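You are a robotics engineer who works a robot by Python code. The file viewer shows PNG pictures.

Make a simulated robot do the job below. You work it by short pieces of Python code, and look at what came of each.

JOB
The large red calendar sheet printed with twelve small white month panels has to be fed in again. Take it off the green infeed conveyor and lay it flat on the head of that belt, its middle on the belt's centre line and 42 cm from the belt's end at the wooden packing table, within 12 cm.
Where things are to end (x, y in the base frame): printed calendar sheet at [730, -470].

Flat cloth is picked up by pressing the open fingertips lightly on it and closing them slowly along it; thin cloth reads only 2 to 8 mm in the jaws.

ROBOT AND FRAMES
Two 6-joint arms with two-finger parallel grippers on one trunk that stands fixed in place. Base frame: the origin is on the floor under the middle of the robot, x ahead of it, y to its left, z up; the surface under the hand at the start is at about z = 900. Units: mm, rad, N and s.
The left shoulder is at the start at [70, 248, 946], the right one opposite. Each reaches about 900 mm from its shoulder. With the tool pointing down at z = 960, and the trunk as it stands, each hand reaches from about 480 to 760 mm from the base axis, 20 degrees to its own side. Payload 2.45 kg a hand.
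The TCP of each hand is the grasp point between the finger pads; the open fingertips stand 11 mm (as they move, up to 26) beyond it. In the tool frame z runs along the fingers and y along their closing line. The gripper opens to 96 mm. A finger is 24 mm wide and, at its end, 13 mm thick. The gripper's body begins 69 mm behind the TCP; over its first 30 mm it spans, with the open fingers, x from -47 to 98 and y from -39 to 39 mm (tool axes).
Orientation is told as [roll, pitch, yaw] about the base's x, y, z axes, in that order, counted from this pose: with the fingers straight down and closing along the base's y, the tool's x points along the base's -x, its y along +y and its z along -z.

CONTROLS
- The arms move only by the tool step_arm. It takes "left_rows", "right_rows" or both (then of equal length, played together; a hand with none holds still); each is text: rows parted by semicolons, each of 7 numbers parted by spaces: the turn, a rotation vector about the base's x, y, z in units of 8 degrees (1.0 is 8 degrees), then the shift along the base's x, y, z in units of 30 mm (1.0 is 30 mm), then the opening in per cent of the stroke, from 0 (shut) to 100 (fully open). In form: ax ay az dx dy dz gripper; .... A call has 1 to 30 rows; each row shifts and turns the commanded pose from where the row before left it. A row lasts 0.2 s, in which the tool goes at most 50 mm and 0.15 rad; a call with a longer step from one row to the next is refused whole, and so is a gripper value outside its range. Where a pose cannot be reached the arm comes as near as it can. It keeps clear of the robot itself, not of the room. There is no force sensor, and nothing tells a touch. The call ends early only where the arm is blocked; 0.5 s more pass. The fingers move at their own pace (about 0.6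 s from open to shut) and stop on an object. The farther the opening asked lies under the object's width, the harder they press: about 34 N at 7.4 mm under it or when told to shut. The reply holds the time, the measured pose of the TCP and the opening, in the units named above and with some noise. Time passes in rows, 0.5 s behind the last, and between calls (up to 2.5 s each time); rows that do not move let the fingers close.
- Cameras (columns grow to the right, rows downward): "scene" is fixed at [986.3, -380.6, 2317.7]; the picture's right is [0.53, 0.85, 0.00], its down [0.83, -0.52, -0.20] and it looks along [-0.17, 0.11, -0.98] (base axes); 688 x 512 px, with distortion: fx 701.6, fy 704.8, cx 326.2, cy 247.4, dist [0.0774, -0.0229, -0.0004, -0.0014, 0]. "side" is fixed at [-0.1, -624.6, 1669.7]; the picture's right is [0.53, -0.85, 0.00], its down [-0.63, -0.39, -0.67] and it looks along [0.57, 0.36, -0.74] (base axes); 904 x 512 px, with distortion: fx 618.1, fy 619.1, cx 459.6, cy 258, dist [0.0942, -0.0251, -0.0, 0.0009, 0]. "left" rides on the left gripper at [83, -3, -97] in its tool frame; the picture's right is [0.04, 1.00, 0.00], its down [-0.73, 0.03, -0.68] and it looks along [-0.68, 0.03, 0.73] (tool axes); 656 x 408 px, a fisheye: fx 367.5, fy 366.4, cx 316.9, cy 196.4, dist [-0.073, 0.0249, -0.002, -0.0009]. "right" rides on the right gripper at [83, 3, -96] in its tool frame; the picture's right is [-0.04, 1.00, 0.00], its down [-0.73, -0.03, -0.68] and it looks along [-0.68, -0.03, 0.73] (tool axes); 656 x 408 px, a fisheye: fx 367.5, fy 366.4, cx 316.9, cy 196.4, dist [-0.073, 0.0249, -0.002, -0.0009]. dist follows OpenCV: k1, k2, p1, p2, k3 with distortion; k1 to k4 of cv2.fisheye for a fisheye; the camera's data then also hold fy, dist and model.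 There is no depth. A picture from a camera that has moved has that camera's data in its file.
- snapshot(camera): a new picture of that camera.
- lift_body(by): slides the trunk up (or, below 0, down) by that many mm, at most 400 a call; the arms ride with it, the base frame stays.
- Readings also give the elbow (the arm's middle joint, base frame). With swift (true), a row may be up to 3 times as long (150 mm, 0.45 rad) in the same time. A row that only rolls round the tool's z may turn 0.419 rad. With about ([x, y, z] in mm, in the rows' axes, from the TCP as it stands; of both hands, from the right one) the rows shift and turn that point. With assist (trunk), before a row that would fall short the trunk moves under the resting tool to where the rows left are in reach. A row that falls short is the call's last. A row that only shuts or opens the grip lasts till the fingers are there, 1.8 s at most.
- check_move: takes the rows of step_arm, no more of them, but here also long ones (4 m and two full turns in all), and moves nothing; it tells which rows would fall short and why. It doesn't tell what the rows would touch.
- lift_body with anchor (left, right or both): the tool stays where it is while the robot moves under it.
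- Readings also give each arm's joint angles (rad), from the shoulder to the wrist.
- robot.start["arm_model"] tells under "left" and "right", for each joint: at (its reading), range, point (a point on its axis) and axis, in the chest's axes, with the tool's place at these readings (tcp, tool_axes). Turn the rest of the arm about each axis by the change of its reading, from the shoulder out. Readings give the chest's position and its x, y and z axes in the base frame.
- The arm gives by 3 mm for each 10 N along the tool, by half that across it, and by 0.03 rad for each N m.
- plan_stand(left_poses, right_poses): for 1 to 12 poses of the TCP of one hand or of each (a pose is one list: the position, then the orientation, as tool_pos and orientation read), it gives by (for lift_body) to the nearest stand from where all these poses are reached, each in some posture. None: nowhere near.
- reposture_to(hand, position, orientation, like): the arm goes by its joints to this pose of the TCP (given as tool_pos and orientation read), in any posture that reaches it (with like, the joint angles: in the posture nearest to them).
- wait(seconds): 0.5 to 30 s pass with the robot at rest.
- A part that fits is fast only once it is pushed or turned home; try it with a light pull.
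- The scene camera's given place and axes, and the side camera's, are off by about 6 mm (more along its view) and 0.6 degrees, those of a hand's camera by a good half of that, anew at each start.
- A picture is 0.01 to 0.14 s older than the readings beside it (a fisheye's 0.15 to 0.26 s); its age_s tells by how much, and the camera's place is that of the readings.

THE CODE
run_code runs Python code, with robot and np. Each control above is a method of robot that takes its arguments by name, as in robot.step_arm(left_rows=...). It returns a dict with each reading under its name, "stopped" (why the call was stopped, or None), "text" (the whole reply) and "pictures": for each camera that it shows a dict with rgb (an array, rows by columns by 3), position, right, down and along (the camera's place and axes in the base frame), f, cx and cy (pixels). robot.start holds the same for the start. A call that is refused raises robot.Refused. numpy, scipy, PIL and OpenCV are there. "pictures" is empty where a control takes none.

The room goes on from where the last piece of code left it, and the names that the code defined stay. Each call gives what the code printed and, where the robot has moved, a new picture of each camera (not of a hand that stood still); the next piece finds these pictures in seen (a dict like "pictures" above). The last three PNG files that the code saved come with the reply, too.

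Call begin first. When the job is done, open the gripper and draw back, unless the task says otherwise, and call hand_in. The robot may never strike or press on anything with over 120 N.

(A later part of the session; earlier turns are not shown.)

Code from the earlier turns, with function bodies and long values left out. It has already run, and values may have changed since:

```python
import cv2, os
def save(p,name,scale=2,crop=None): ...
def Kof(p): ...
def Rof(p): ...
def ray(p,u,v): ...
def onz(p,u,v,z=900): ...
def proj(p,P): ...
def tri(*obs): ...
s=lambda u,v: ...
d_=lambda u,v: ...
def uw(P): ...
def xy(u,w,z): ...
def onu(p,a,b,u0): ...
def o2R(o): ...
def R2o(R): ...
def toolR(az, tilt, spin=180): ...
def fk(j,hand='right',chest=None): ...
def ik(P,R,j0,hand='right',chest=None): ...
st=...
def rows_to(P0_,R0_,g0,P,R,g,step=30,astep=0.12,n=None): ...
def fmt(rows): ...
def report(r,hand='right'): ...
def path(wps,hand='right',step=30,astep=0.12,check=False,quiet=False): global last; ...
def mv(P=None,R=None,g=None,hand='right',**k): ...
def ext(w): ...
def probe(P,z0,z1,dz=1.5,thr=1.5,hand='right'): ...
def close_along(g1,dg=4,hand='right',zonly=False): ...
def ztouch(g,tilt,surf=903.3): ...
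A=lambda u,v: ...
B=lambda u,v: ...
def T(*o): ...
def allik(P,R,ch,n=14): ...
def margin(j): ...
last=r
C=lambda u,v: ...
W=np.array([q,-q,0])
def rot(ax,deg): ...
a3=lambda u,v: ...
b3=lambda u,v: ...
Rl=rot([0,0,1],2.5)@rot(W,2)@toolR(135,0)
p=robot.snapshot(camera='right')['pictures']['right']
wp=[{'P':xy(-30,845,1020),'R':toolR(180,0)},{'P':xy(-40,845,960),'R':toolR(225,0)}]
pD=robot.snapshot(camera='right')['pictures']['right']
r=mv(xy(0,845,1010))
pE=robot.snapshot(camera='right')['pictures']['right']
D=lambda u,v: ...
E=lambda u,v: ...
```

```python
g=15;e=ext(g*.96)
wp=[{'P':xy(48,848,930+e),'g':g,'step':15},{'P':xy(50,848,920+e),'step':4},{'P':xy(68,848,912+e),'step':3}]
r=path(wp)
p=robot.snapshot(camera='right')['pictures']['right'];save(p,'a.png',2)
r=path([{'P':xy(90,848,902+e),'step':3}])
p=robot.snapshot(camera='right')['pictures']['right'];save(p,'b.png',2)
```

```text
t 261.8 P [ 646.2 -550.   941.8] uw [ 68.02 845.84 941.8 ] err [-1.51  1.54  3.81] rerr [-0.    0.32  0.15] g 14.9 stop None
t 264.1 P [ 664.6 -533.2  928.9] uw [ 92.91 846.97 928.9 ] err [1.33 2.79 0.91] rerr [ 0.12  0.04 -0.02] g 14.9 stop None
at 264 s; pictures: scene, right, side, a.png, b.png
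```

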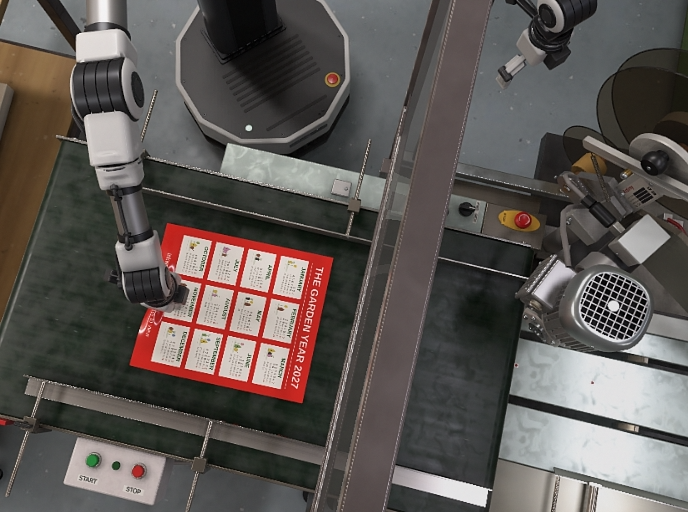

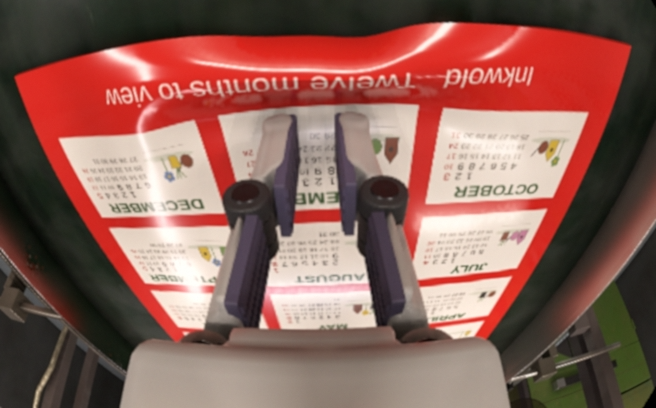

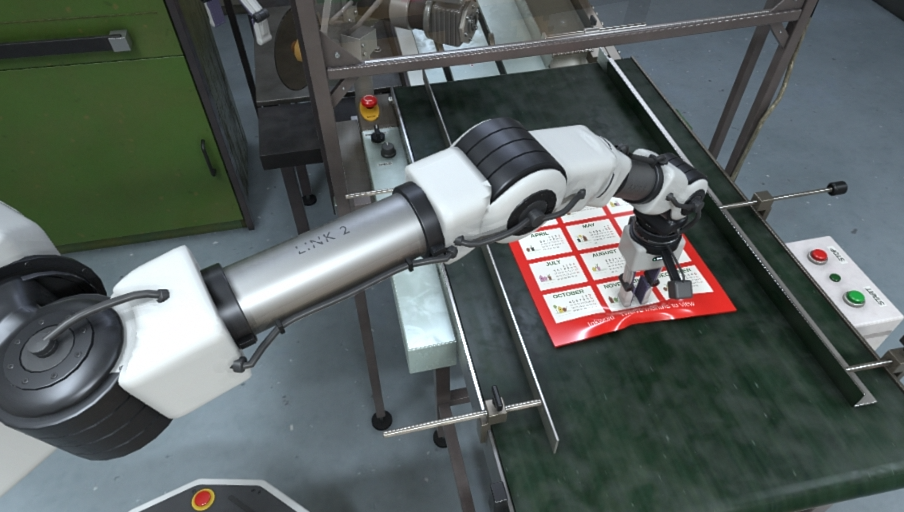

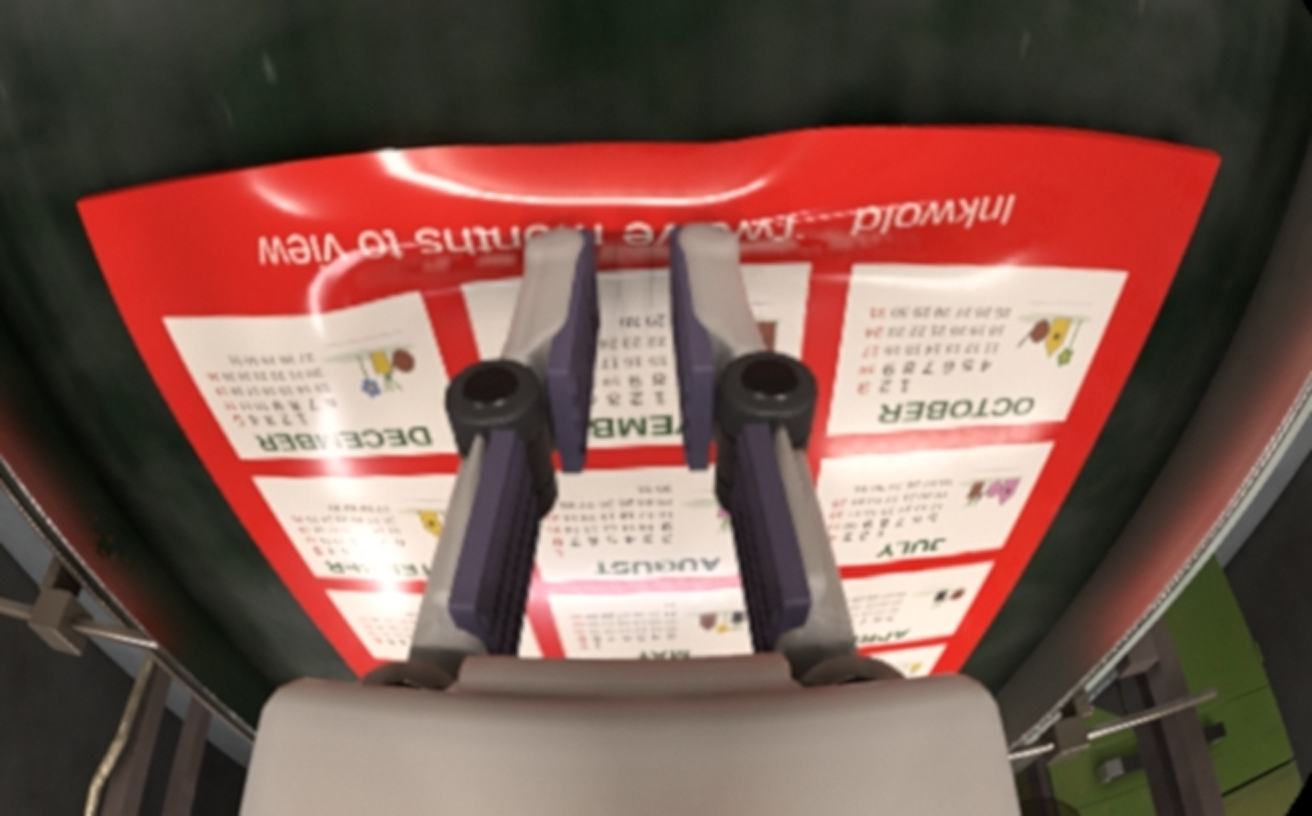

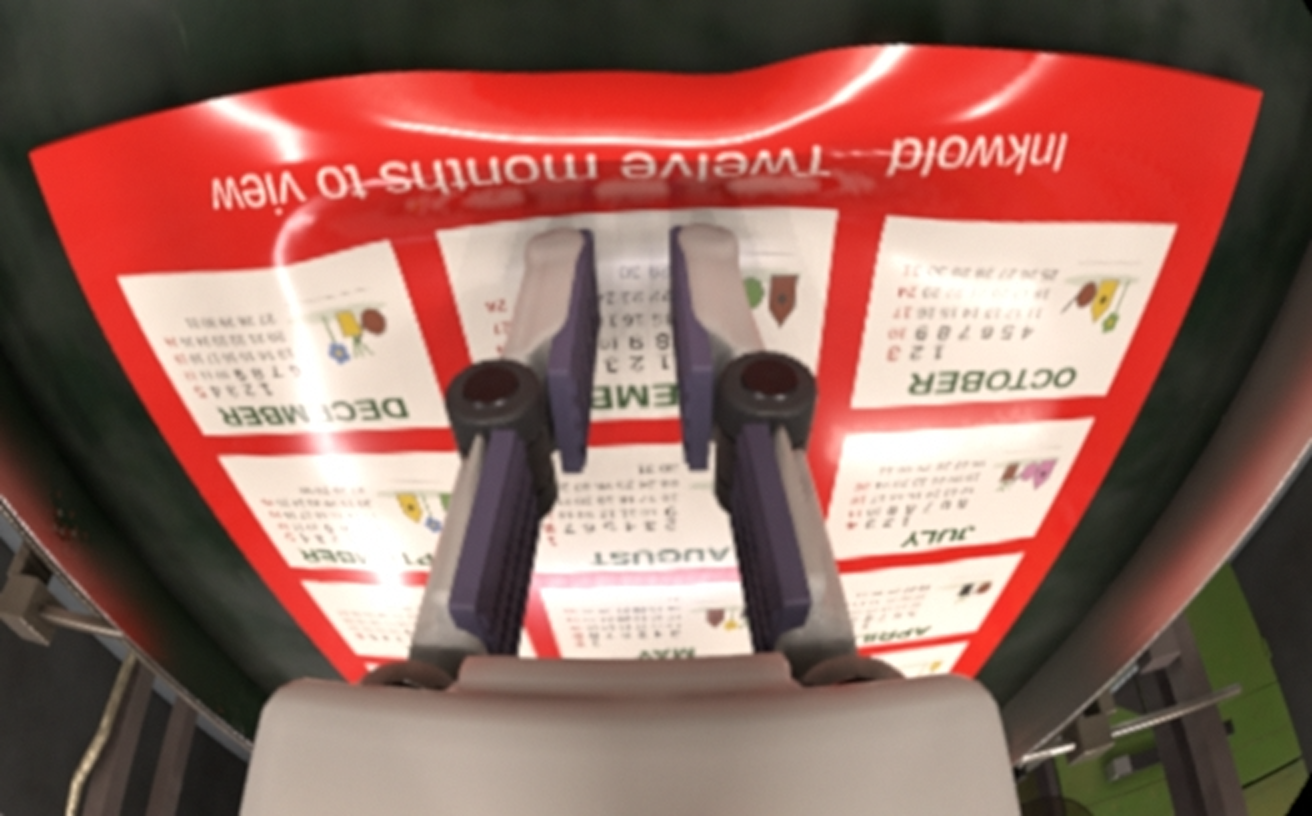

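```python
r=path([{'P':xy(90,848,935+e),'step':8},{'P':xy(52,848,935+e),'step':12}])
p=robot.snapshot(camera='right')['pictures']['right'];save(p,'a.png',2)
r=path([{'P':xy(52,848,920+e),'step':5},{'P':xy(60,848,900+e),'step':2}])
p=robot.snapshot(camera='right')['pictures']['right'];save(p,'b.png',2)
r=path([{'P':xy(60,848,935+e),'step':6},{'P':xy(0,845,1010),'g':100}])
pF=robot.snapshot(camera='right')['pictures']['right'];save(pF,'c.png',2.5)
```

```text
t 266.4 P [ 636.6 -557.6  962.5] uw [ 55.86 844.43 962.5 ] err [0.2  5.26 1.51] rerr [ 0.2  -0.28 -0.02] g 14.9 stop None
t 269.7 P [ 641.5 -554.6  931. ] uw [ 61.45 845.77 931.  ] err [-0.55  2.6   5.01] rerr [ 0.2  -0.28  0.15] g 14.9 stop None
t 272.0 P [ 597.3 -597.  1010.1] uw [   0.21  844.5  1010.1 ] err [-0.21  0.51  0.1 ] rerr [ 0.41 -0.49  0.09] g 96.0 stop None
at 272 s; pictures: scene, right, side, a.png, b.png, c.png
```

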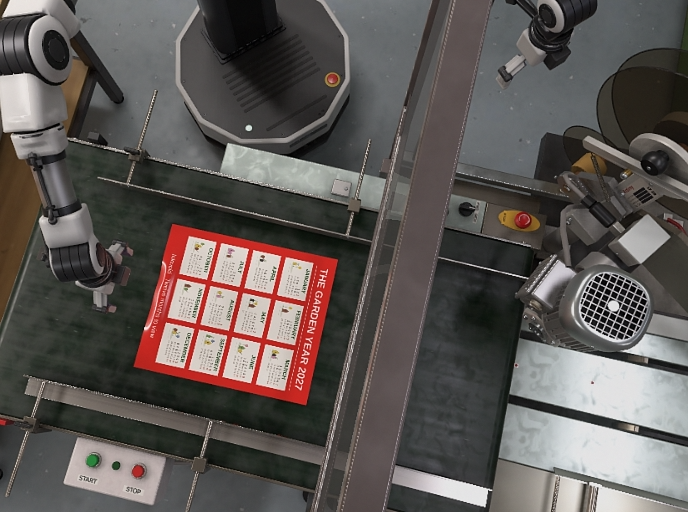

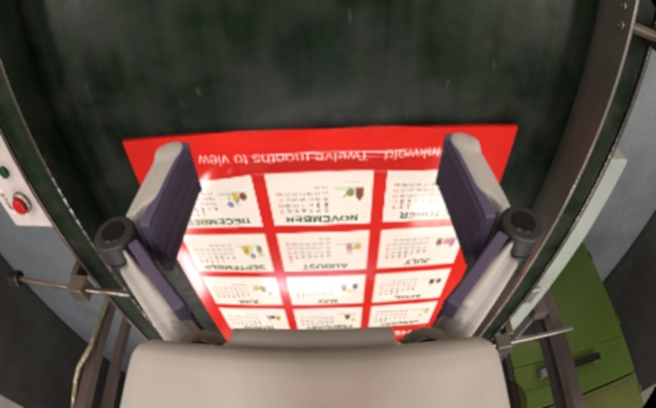

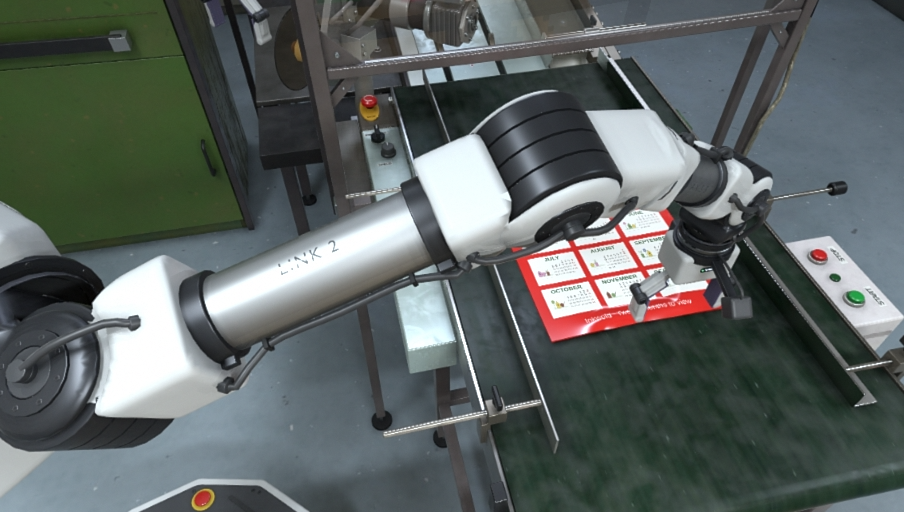

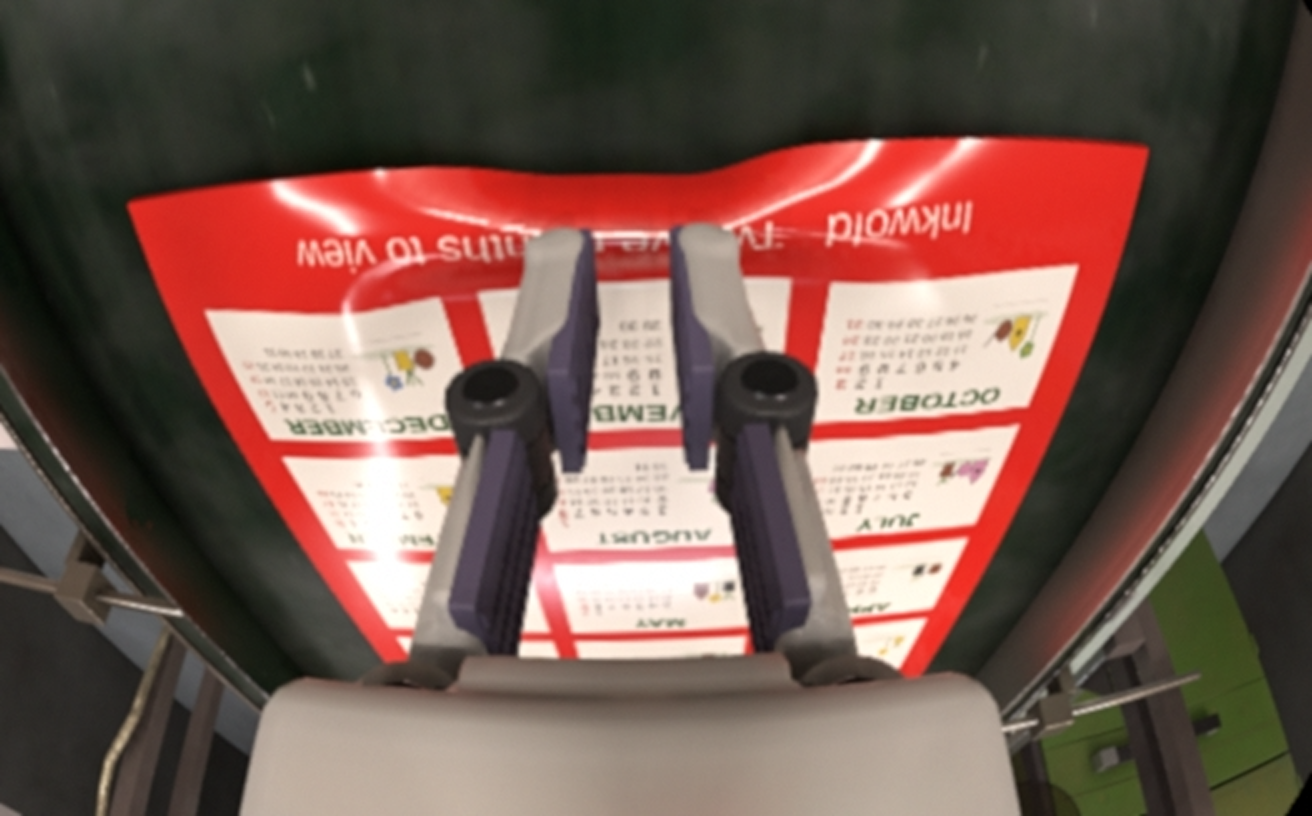

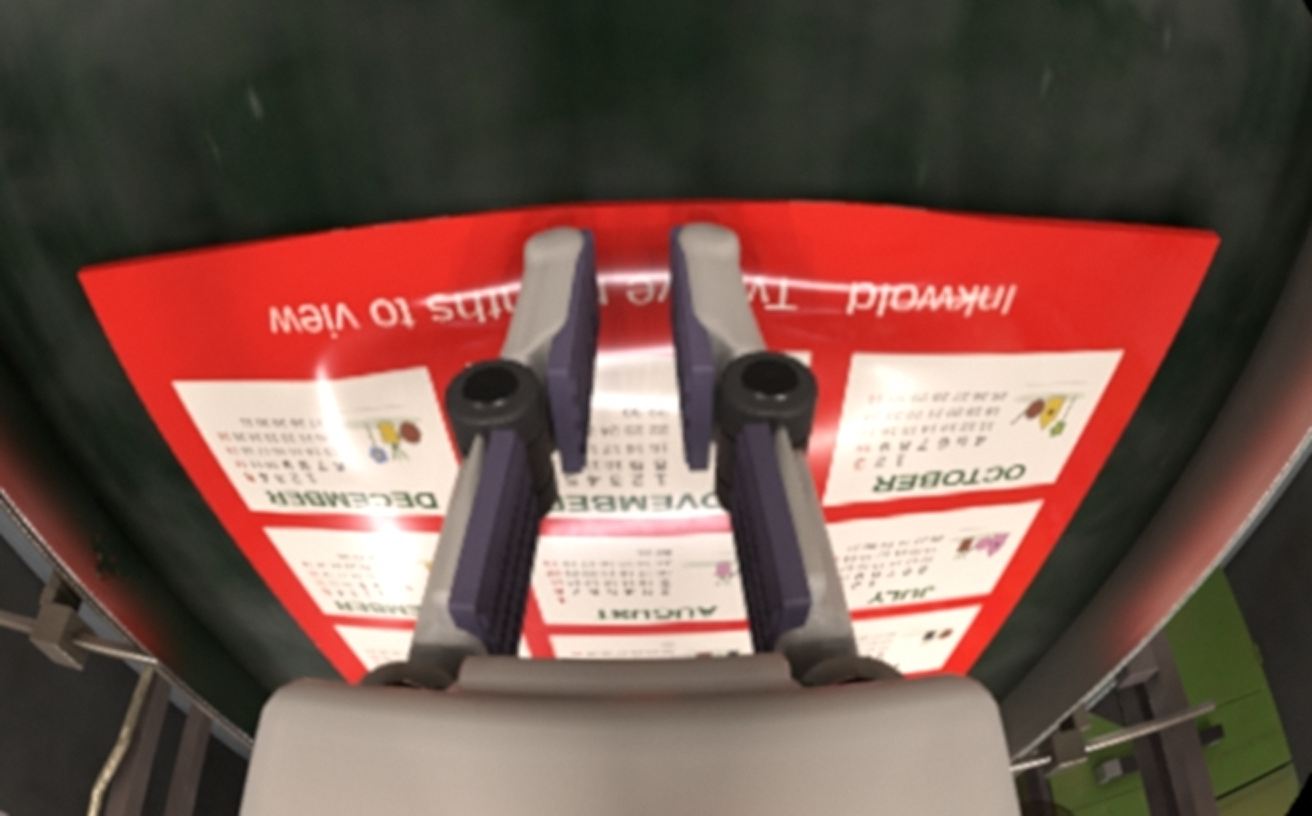

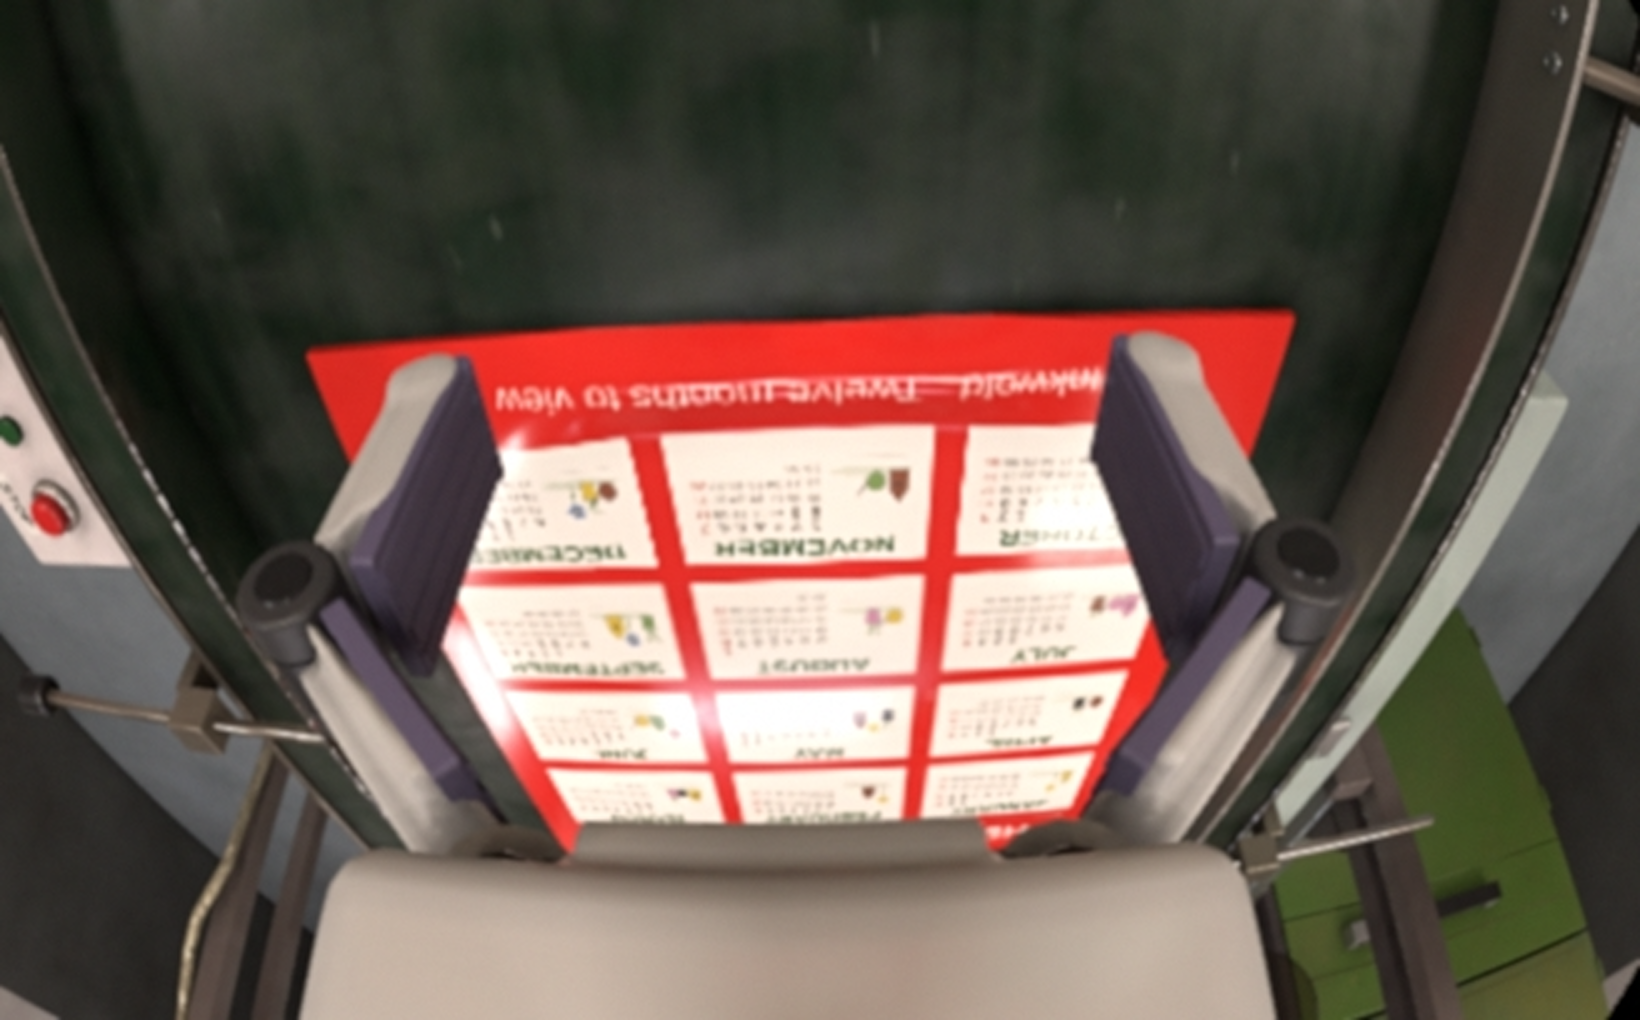

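```python
g=25;e=ext(g*.96)
r=mv(xy(70,770,925+e),g=g)
for w in (770,810,850,890):
    wp=[{'P':xy(70,w,920+e),'step':20},{'P':xy(70,w,899.5+e),'step':3},{'n':2}]
    r=path(wp)
    r=mv(xy(70,w,922+e),step=8,quiet=True)
r=path([{'P':xy(-20,845,965),'g':100}])
pG=robot.snapshot(camera='right')['pictures']['right'];save(pG,'a.png',2.5)
r=path([{'P':xy(90,845,965),'g':100}])
pH=robot.snapshot(camera='right')['pictures']['right'];save(pH,'b.png',2.5)
```

```text
t 273.5 P [ 593.9 -492.7  951.4] uw [ 71.56 768.34 951.4 ] err [-0.07  2.27  0.53] rerr [0.32 0.   0.03] g 23.7 stop None
t 275.5 P [ 595.2 -491.5  929.3] uw [ 73.33 768.41 929.3 ] err [1.23 3.47 3.93] rerr [-0.04 -0.04  0.03] g 24.2 stop None
t 279.2 P [ 622.5 -520.7  929.1] uw [ 71.98 808.36 929.1 ] err [0.25 2.56 3.73] rerr [-0.12 -0.04 -0.02] g 23.8 stop None
t 282.8 P [ 650.7 -549.   930.5] uw [ 71.91 848.32 930.5 ] err [0.16 2.54 5.13] rerr [-0.04 -0.04  0.03] g 23.8 stop None
t 285.1 P [ 676.  -574.1  947.7] uw [ 72.05 883.95 947.7 ] err [-2.82  5.73 22.33] rerr [ 0.16 -0.08  0.09] g 23.8 stop None
t 288.1 P [ 577.3 -600.2  986.4] uw [-16.19 832.62 986.4 ] err [-6.06 11.45 21.4 ] rerr [ 0.24 -0.24  0.26] g 95.6 stop None
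t 290.2 P [ 658.7 -526.5  984.4] uw [ 93.48 838.06 984.4 ] err [-2.44  7.37 19.4 ] rerr [ 0.2  -0.04  0.15] g 95.6 stop None
at 290 s; pictures: scene, right, side, a.png, b.png
```

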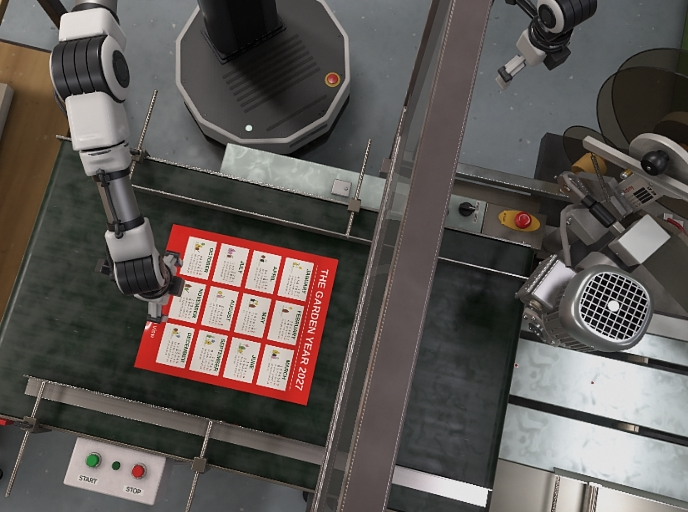

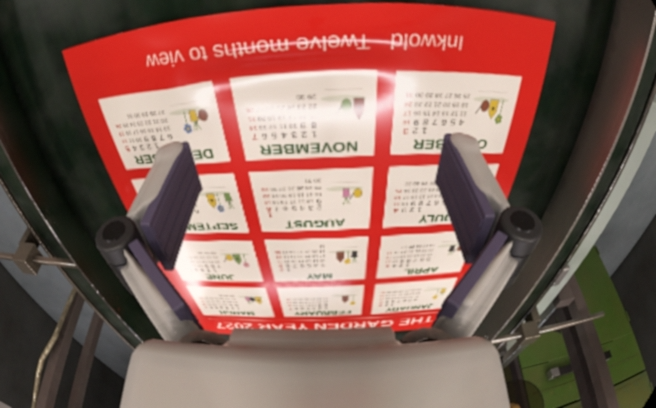

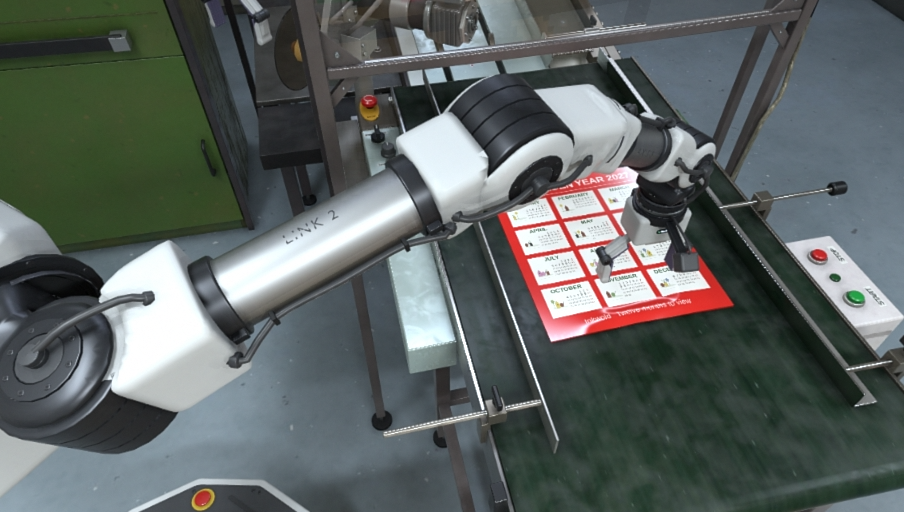

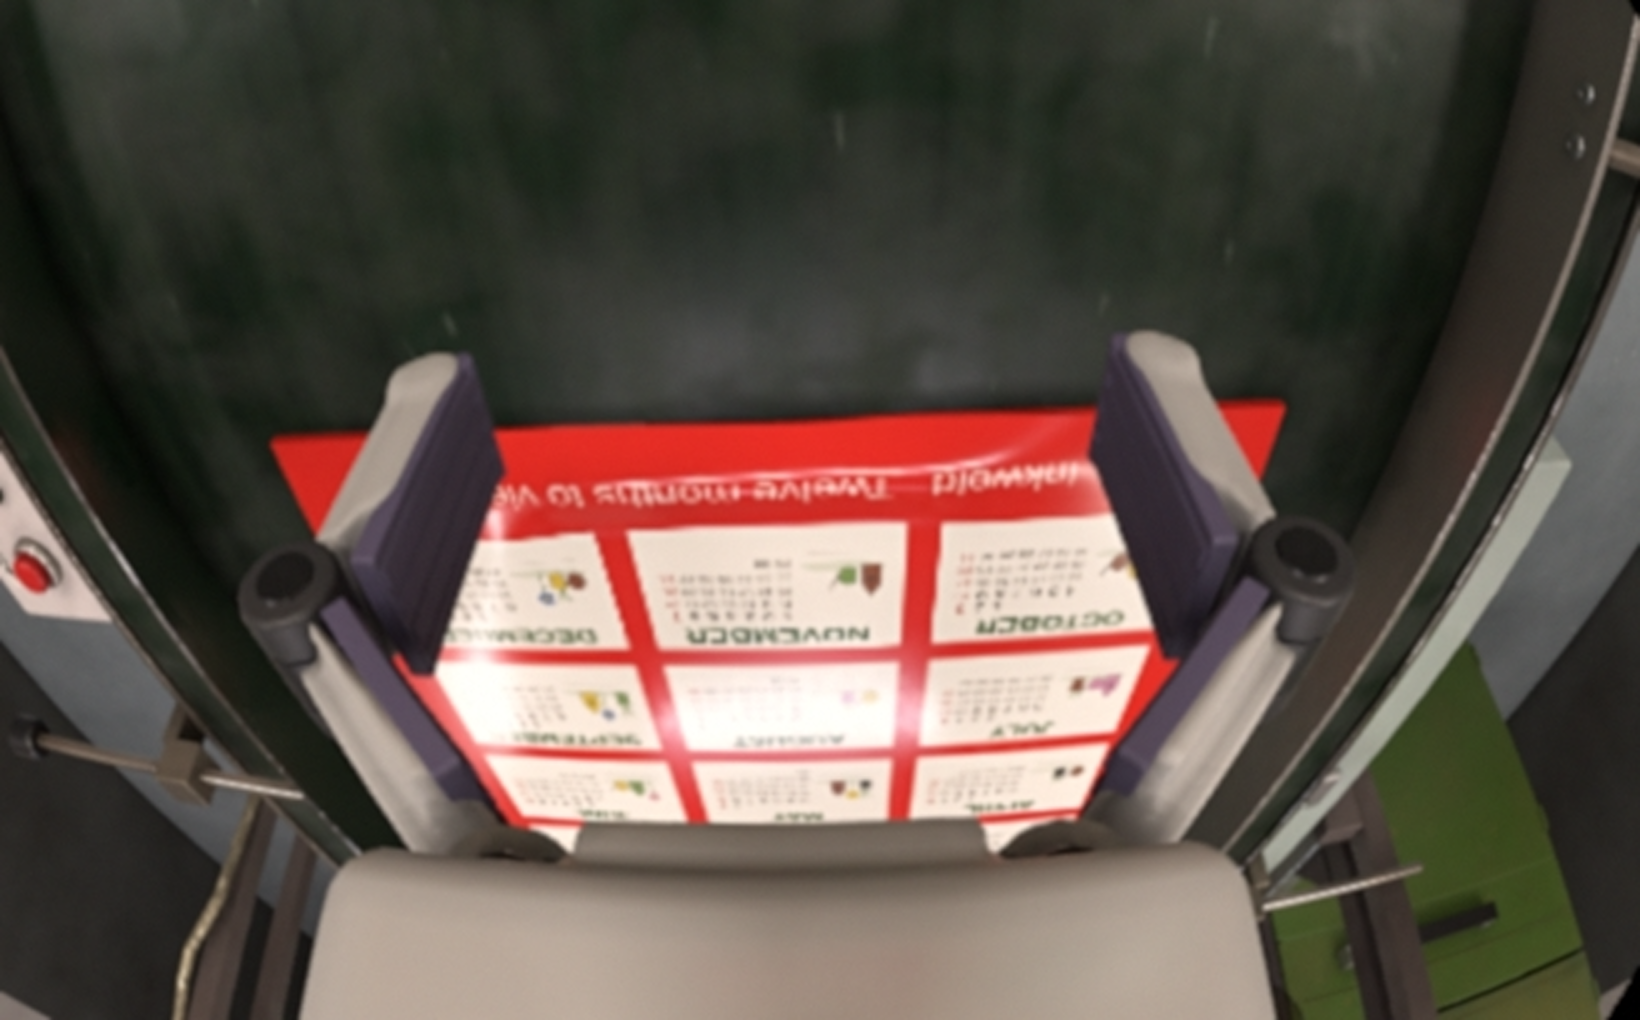

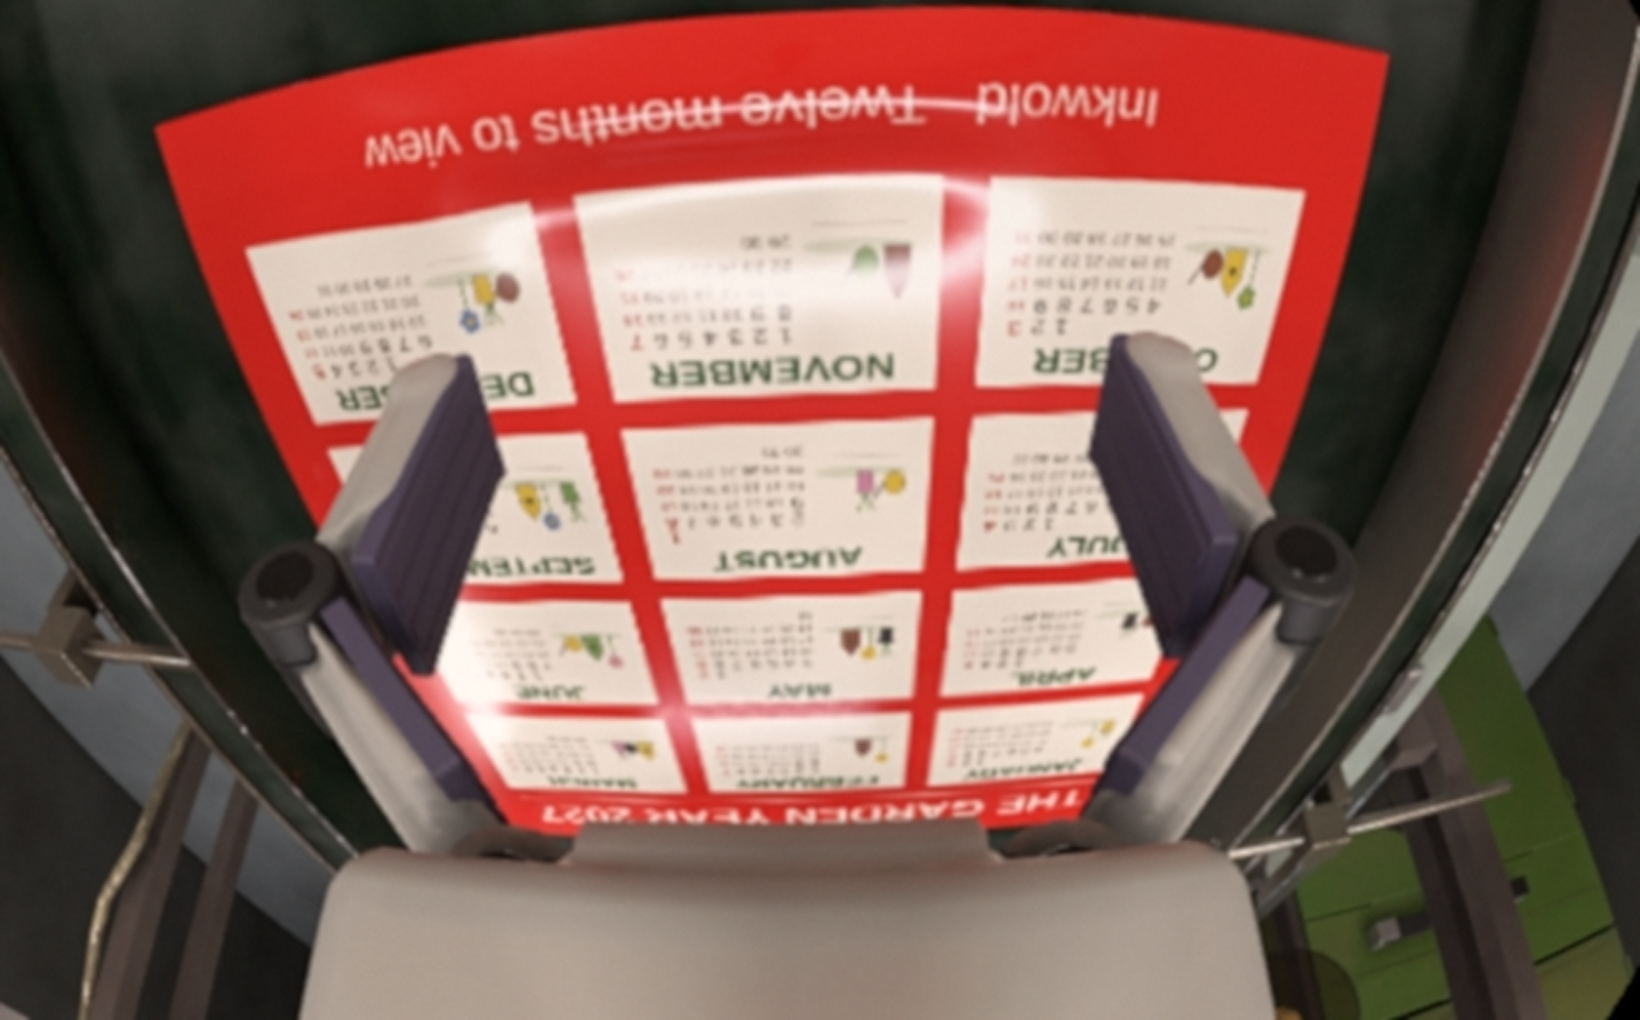

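```python
st['right']['P']=np.array(last['right_tool_pos'],float)-[0.5,3,0]
G=lambda u,v:(pG,(u+.5)/2.5-.5,(v+.5)/2.5-.5);H=lambda u,v:(pH,(u+.5)/2.5-.5,(v+.5)/2.5-.5)
for n,a,b in [('cornerL',(272,442),(155,128)),('cornerR',(1286,405),(1389,55)),('nov TL',(626,531),(574,196)),('nov TR',(908,522),(943,176)),
  ('nov BL',(657,650),(616,402)),('nov BR',(901,646),(936,388)),('T',(878,485),(908,103)),('m',(727,491),(700,113)),('d',(945,482),(990,100)),('t',(570,494),(505,135)),('aug BL',(690,751),(655,580))]:
    print(n,T(G(*a),H(*b)))
scp=seen['scene']
cs=np.array([uw(onz(scp,u,v,903)) for u,v in [(173,224),(338,259),(306,405),(134,367)]]);print(cs,cs.mean(0))
```

```text
cornerL (array([ 49.94, 995.58, 895.69]), [0.9, 0.9])
cornerR (array([ 44.89, 693.32, 898.41]), [0.2, 0.2])
nov TL (array([ 88.7 , 885.19, 897.41]), [0.1, 0.1])
nov TR (array([ 87.79, 802.99, 897.49]), [0.2, 0.2])
nov BL (array([149.24, 884.8 , 895.43]), [0.2, 0.2])
nov BR (array([146.05, 802.09, 898.25]), [0.1, 0.1])
T (array([ 68.67, 812.07, 902.17]), [0.2, 0.2])
m (array([ 69.62, 853.95, 901.91]), [0.7, 0.7])
d (array([ 67.37, 794.47, 902.98]), [0.3, 0.3])
t (array([ 70.72, 898.01, 900.08]), [0.1, 0.1])
aug BL (array([219.26, 883.33, 894.79]), [0.8, 0.8])
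[[  43.66  708.77  903.  ]
 [ 391.6   702.77  903.  ]
 [ 395.39  999.56  903.  ]
 [  47.84 1004.44  903.  ]] [219.62 853.89 903.  ]
at 290 s; pictures: none, as the robot has not moved
```

```python
g=60;e=ext(g*.96)
wp=[{'P':xy(72,846,922+e),'g':g,'step':15},{'P':xy(72,846,899+e),'step':3},{'n':1}]
path(wp,check=True);r=path(wp)
r=path([{'P':xy(36,846,899+e),'step':4}])
r=path([{'P':xy(36,846,930+e),'step':6},{'P':xy(20,800,1020),'g':100}])
pI=robot.snapshot(camera='right')['pictures']['right'];save(pI,'a.png',2.5)
```

```text
every row is in reach
t 293.7 P [ 647.5 -542.3  927.5] uw [ 74.39 841.32 927.5 ] err [-1.62  5.    6.16] rerr [-0.2  -0.2   0.15] g 58.2 stop None
t 296.1 P [ 622.9 -566.1  925.6] uw [ 40.16 840.75 925.6 ] err [-0.77  6.66  4.26] rerr [ 0.28 -0.36  0.15] g 56.6 stop None
t 298.3 P [ 578.2 -544.9 1022.3] uw [  23.55  794.15 1022.3 ] err [-1.63  6.64  2.3 ] rerr [ 0.   -0.08  0.21] g 96.2 stop None
at 298 s; pictures: scene, right, side, a.png
```

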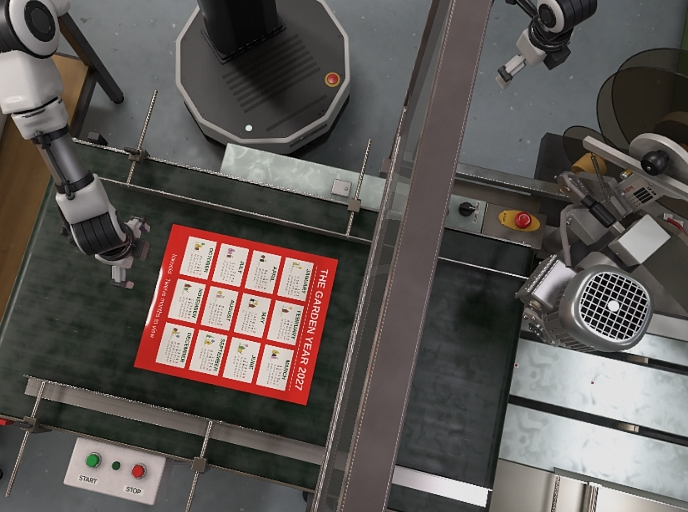

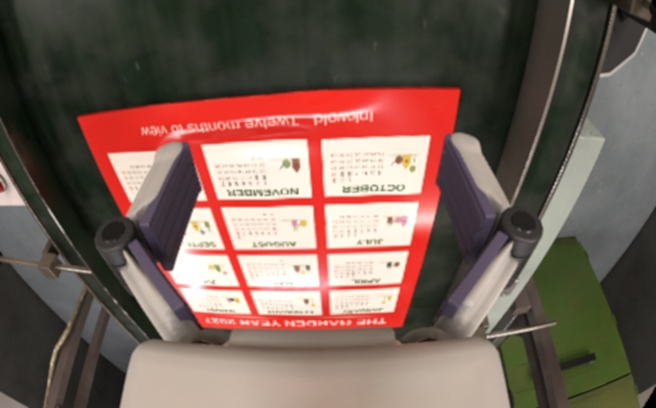

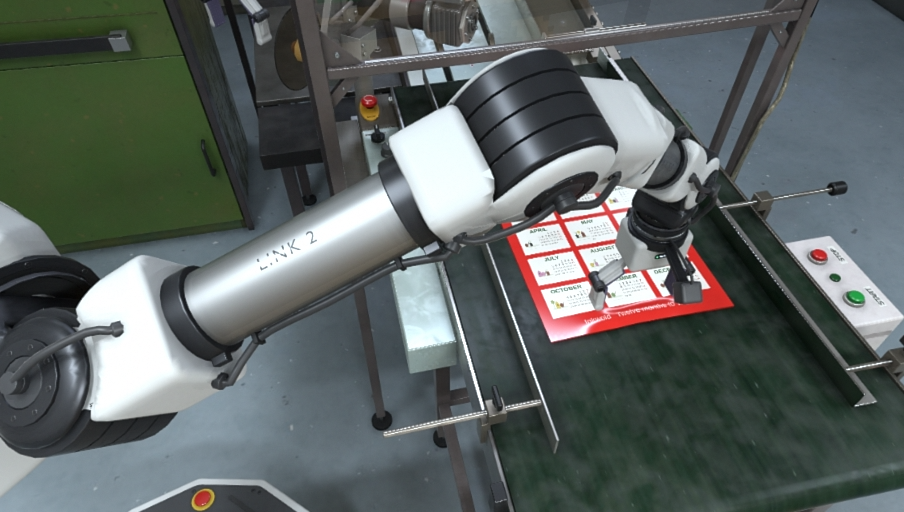

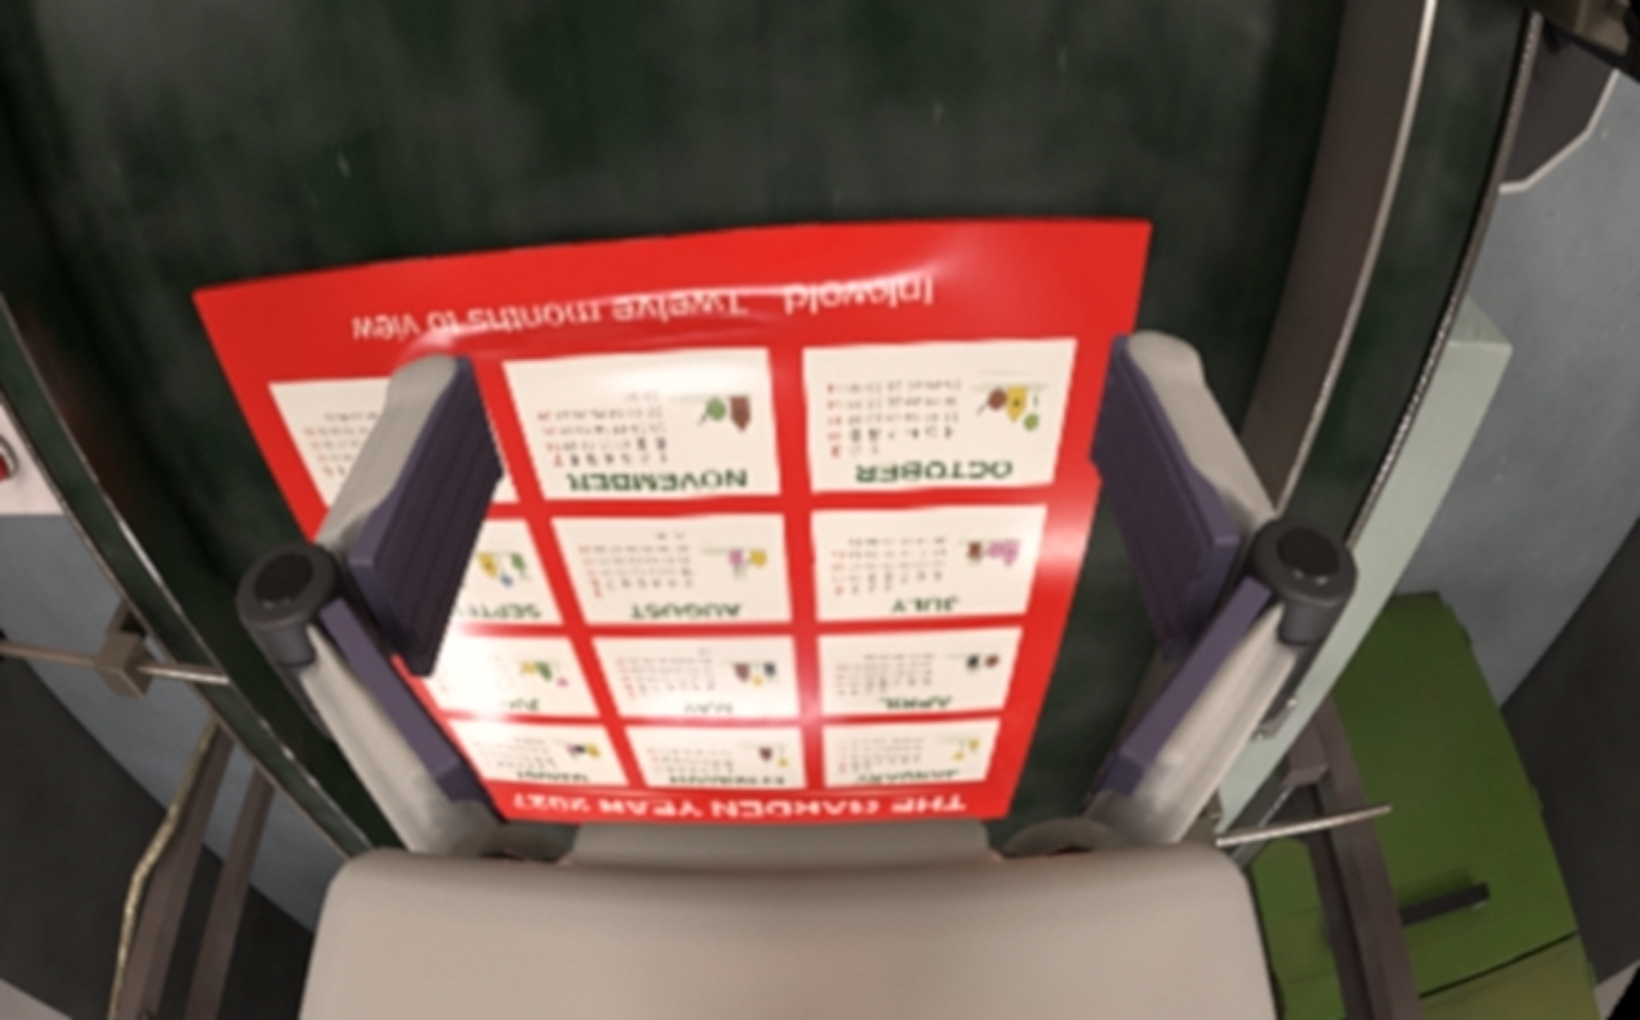

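```python
wp=[{'P':xy(40,720,1100)},{'P':xy(90,580,1120),'R':toolR(180,0)}]
path(wp,check=True);r=path(wp)
r=robot.wait(seconds=3)
scp=robot.snapshot(camera='scene')['pictures']['scene'];sdp=robot.snapshot(camera='side')['pictures']['side']
im=scp['rgb'].astype(int);m=((im[...,0]>130)&(im[...,0]>im[...,1]+60)).astype(np.uint8);m[:200]=0;m[430:]=0;m[:,:100]=0;m[:,360:]=0
cnt=max(cv2.findContours(m,cv2.RETR_EXTERNAL,cv2.CHAIN_APPROX_NONE)[0],key=cv2.contourArea)[:,0]
pts=np.array([onz(scp,u,v,903)[:2] for u,v in cnt],np.float32);(cx,cy),sz,an=cv2.minAreaRect(pts)
print('centre',cx,cy,'size',sz,'angle',an,'off',np.hypot(cx-730,cy+470),'uw',uw([cx,cy,903]))
save(scp,'a.png',2);save(sdp,'b.png',3,(440,130,800,400))
```

```text
every row is in reach
t 301.2 P [ 470.8 -343.6 1122.1] uw [  89.94  575.87 1122.1 ] err [-2.96  2.88  2.1 ] rerr [-0.06  0.23  0.17] g 96.2 stop None
centre 757.971435546875 -449.2495422363281 size (349.37933349609375, 295.7846984863281) angle 45.71654510498047 off 34.82790122810895 uw [218.3  853.63 903.  ]
at 304 s; pictures: scene, right, side, a.png, b.png
```

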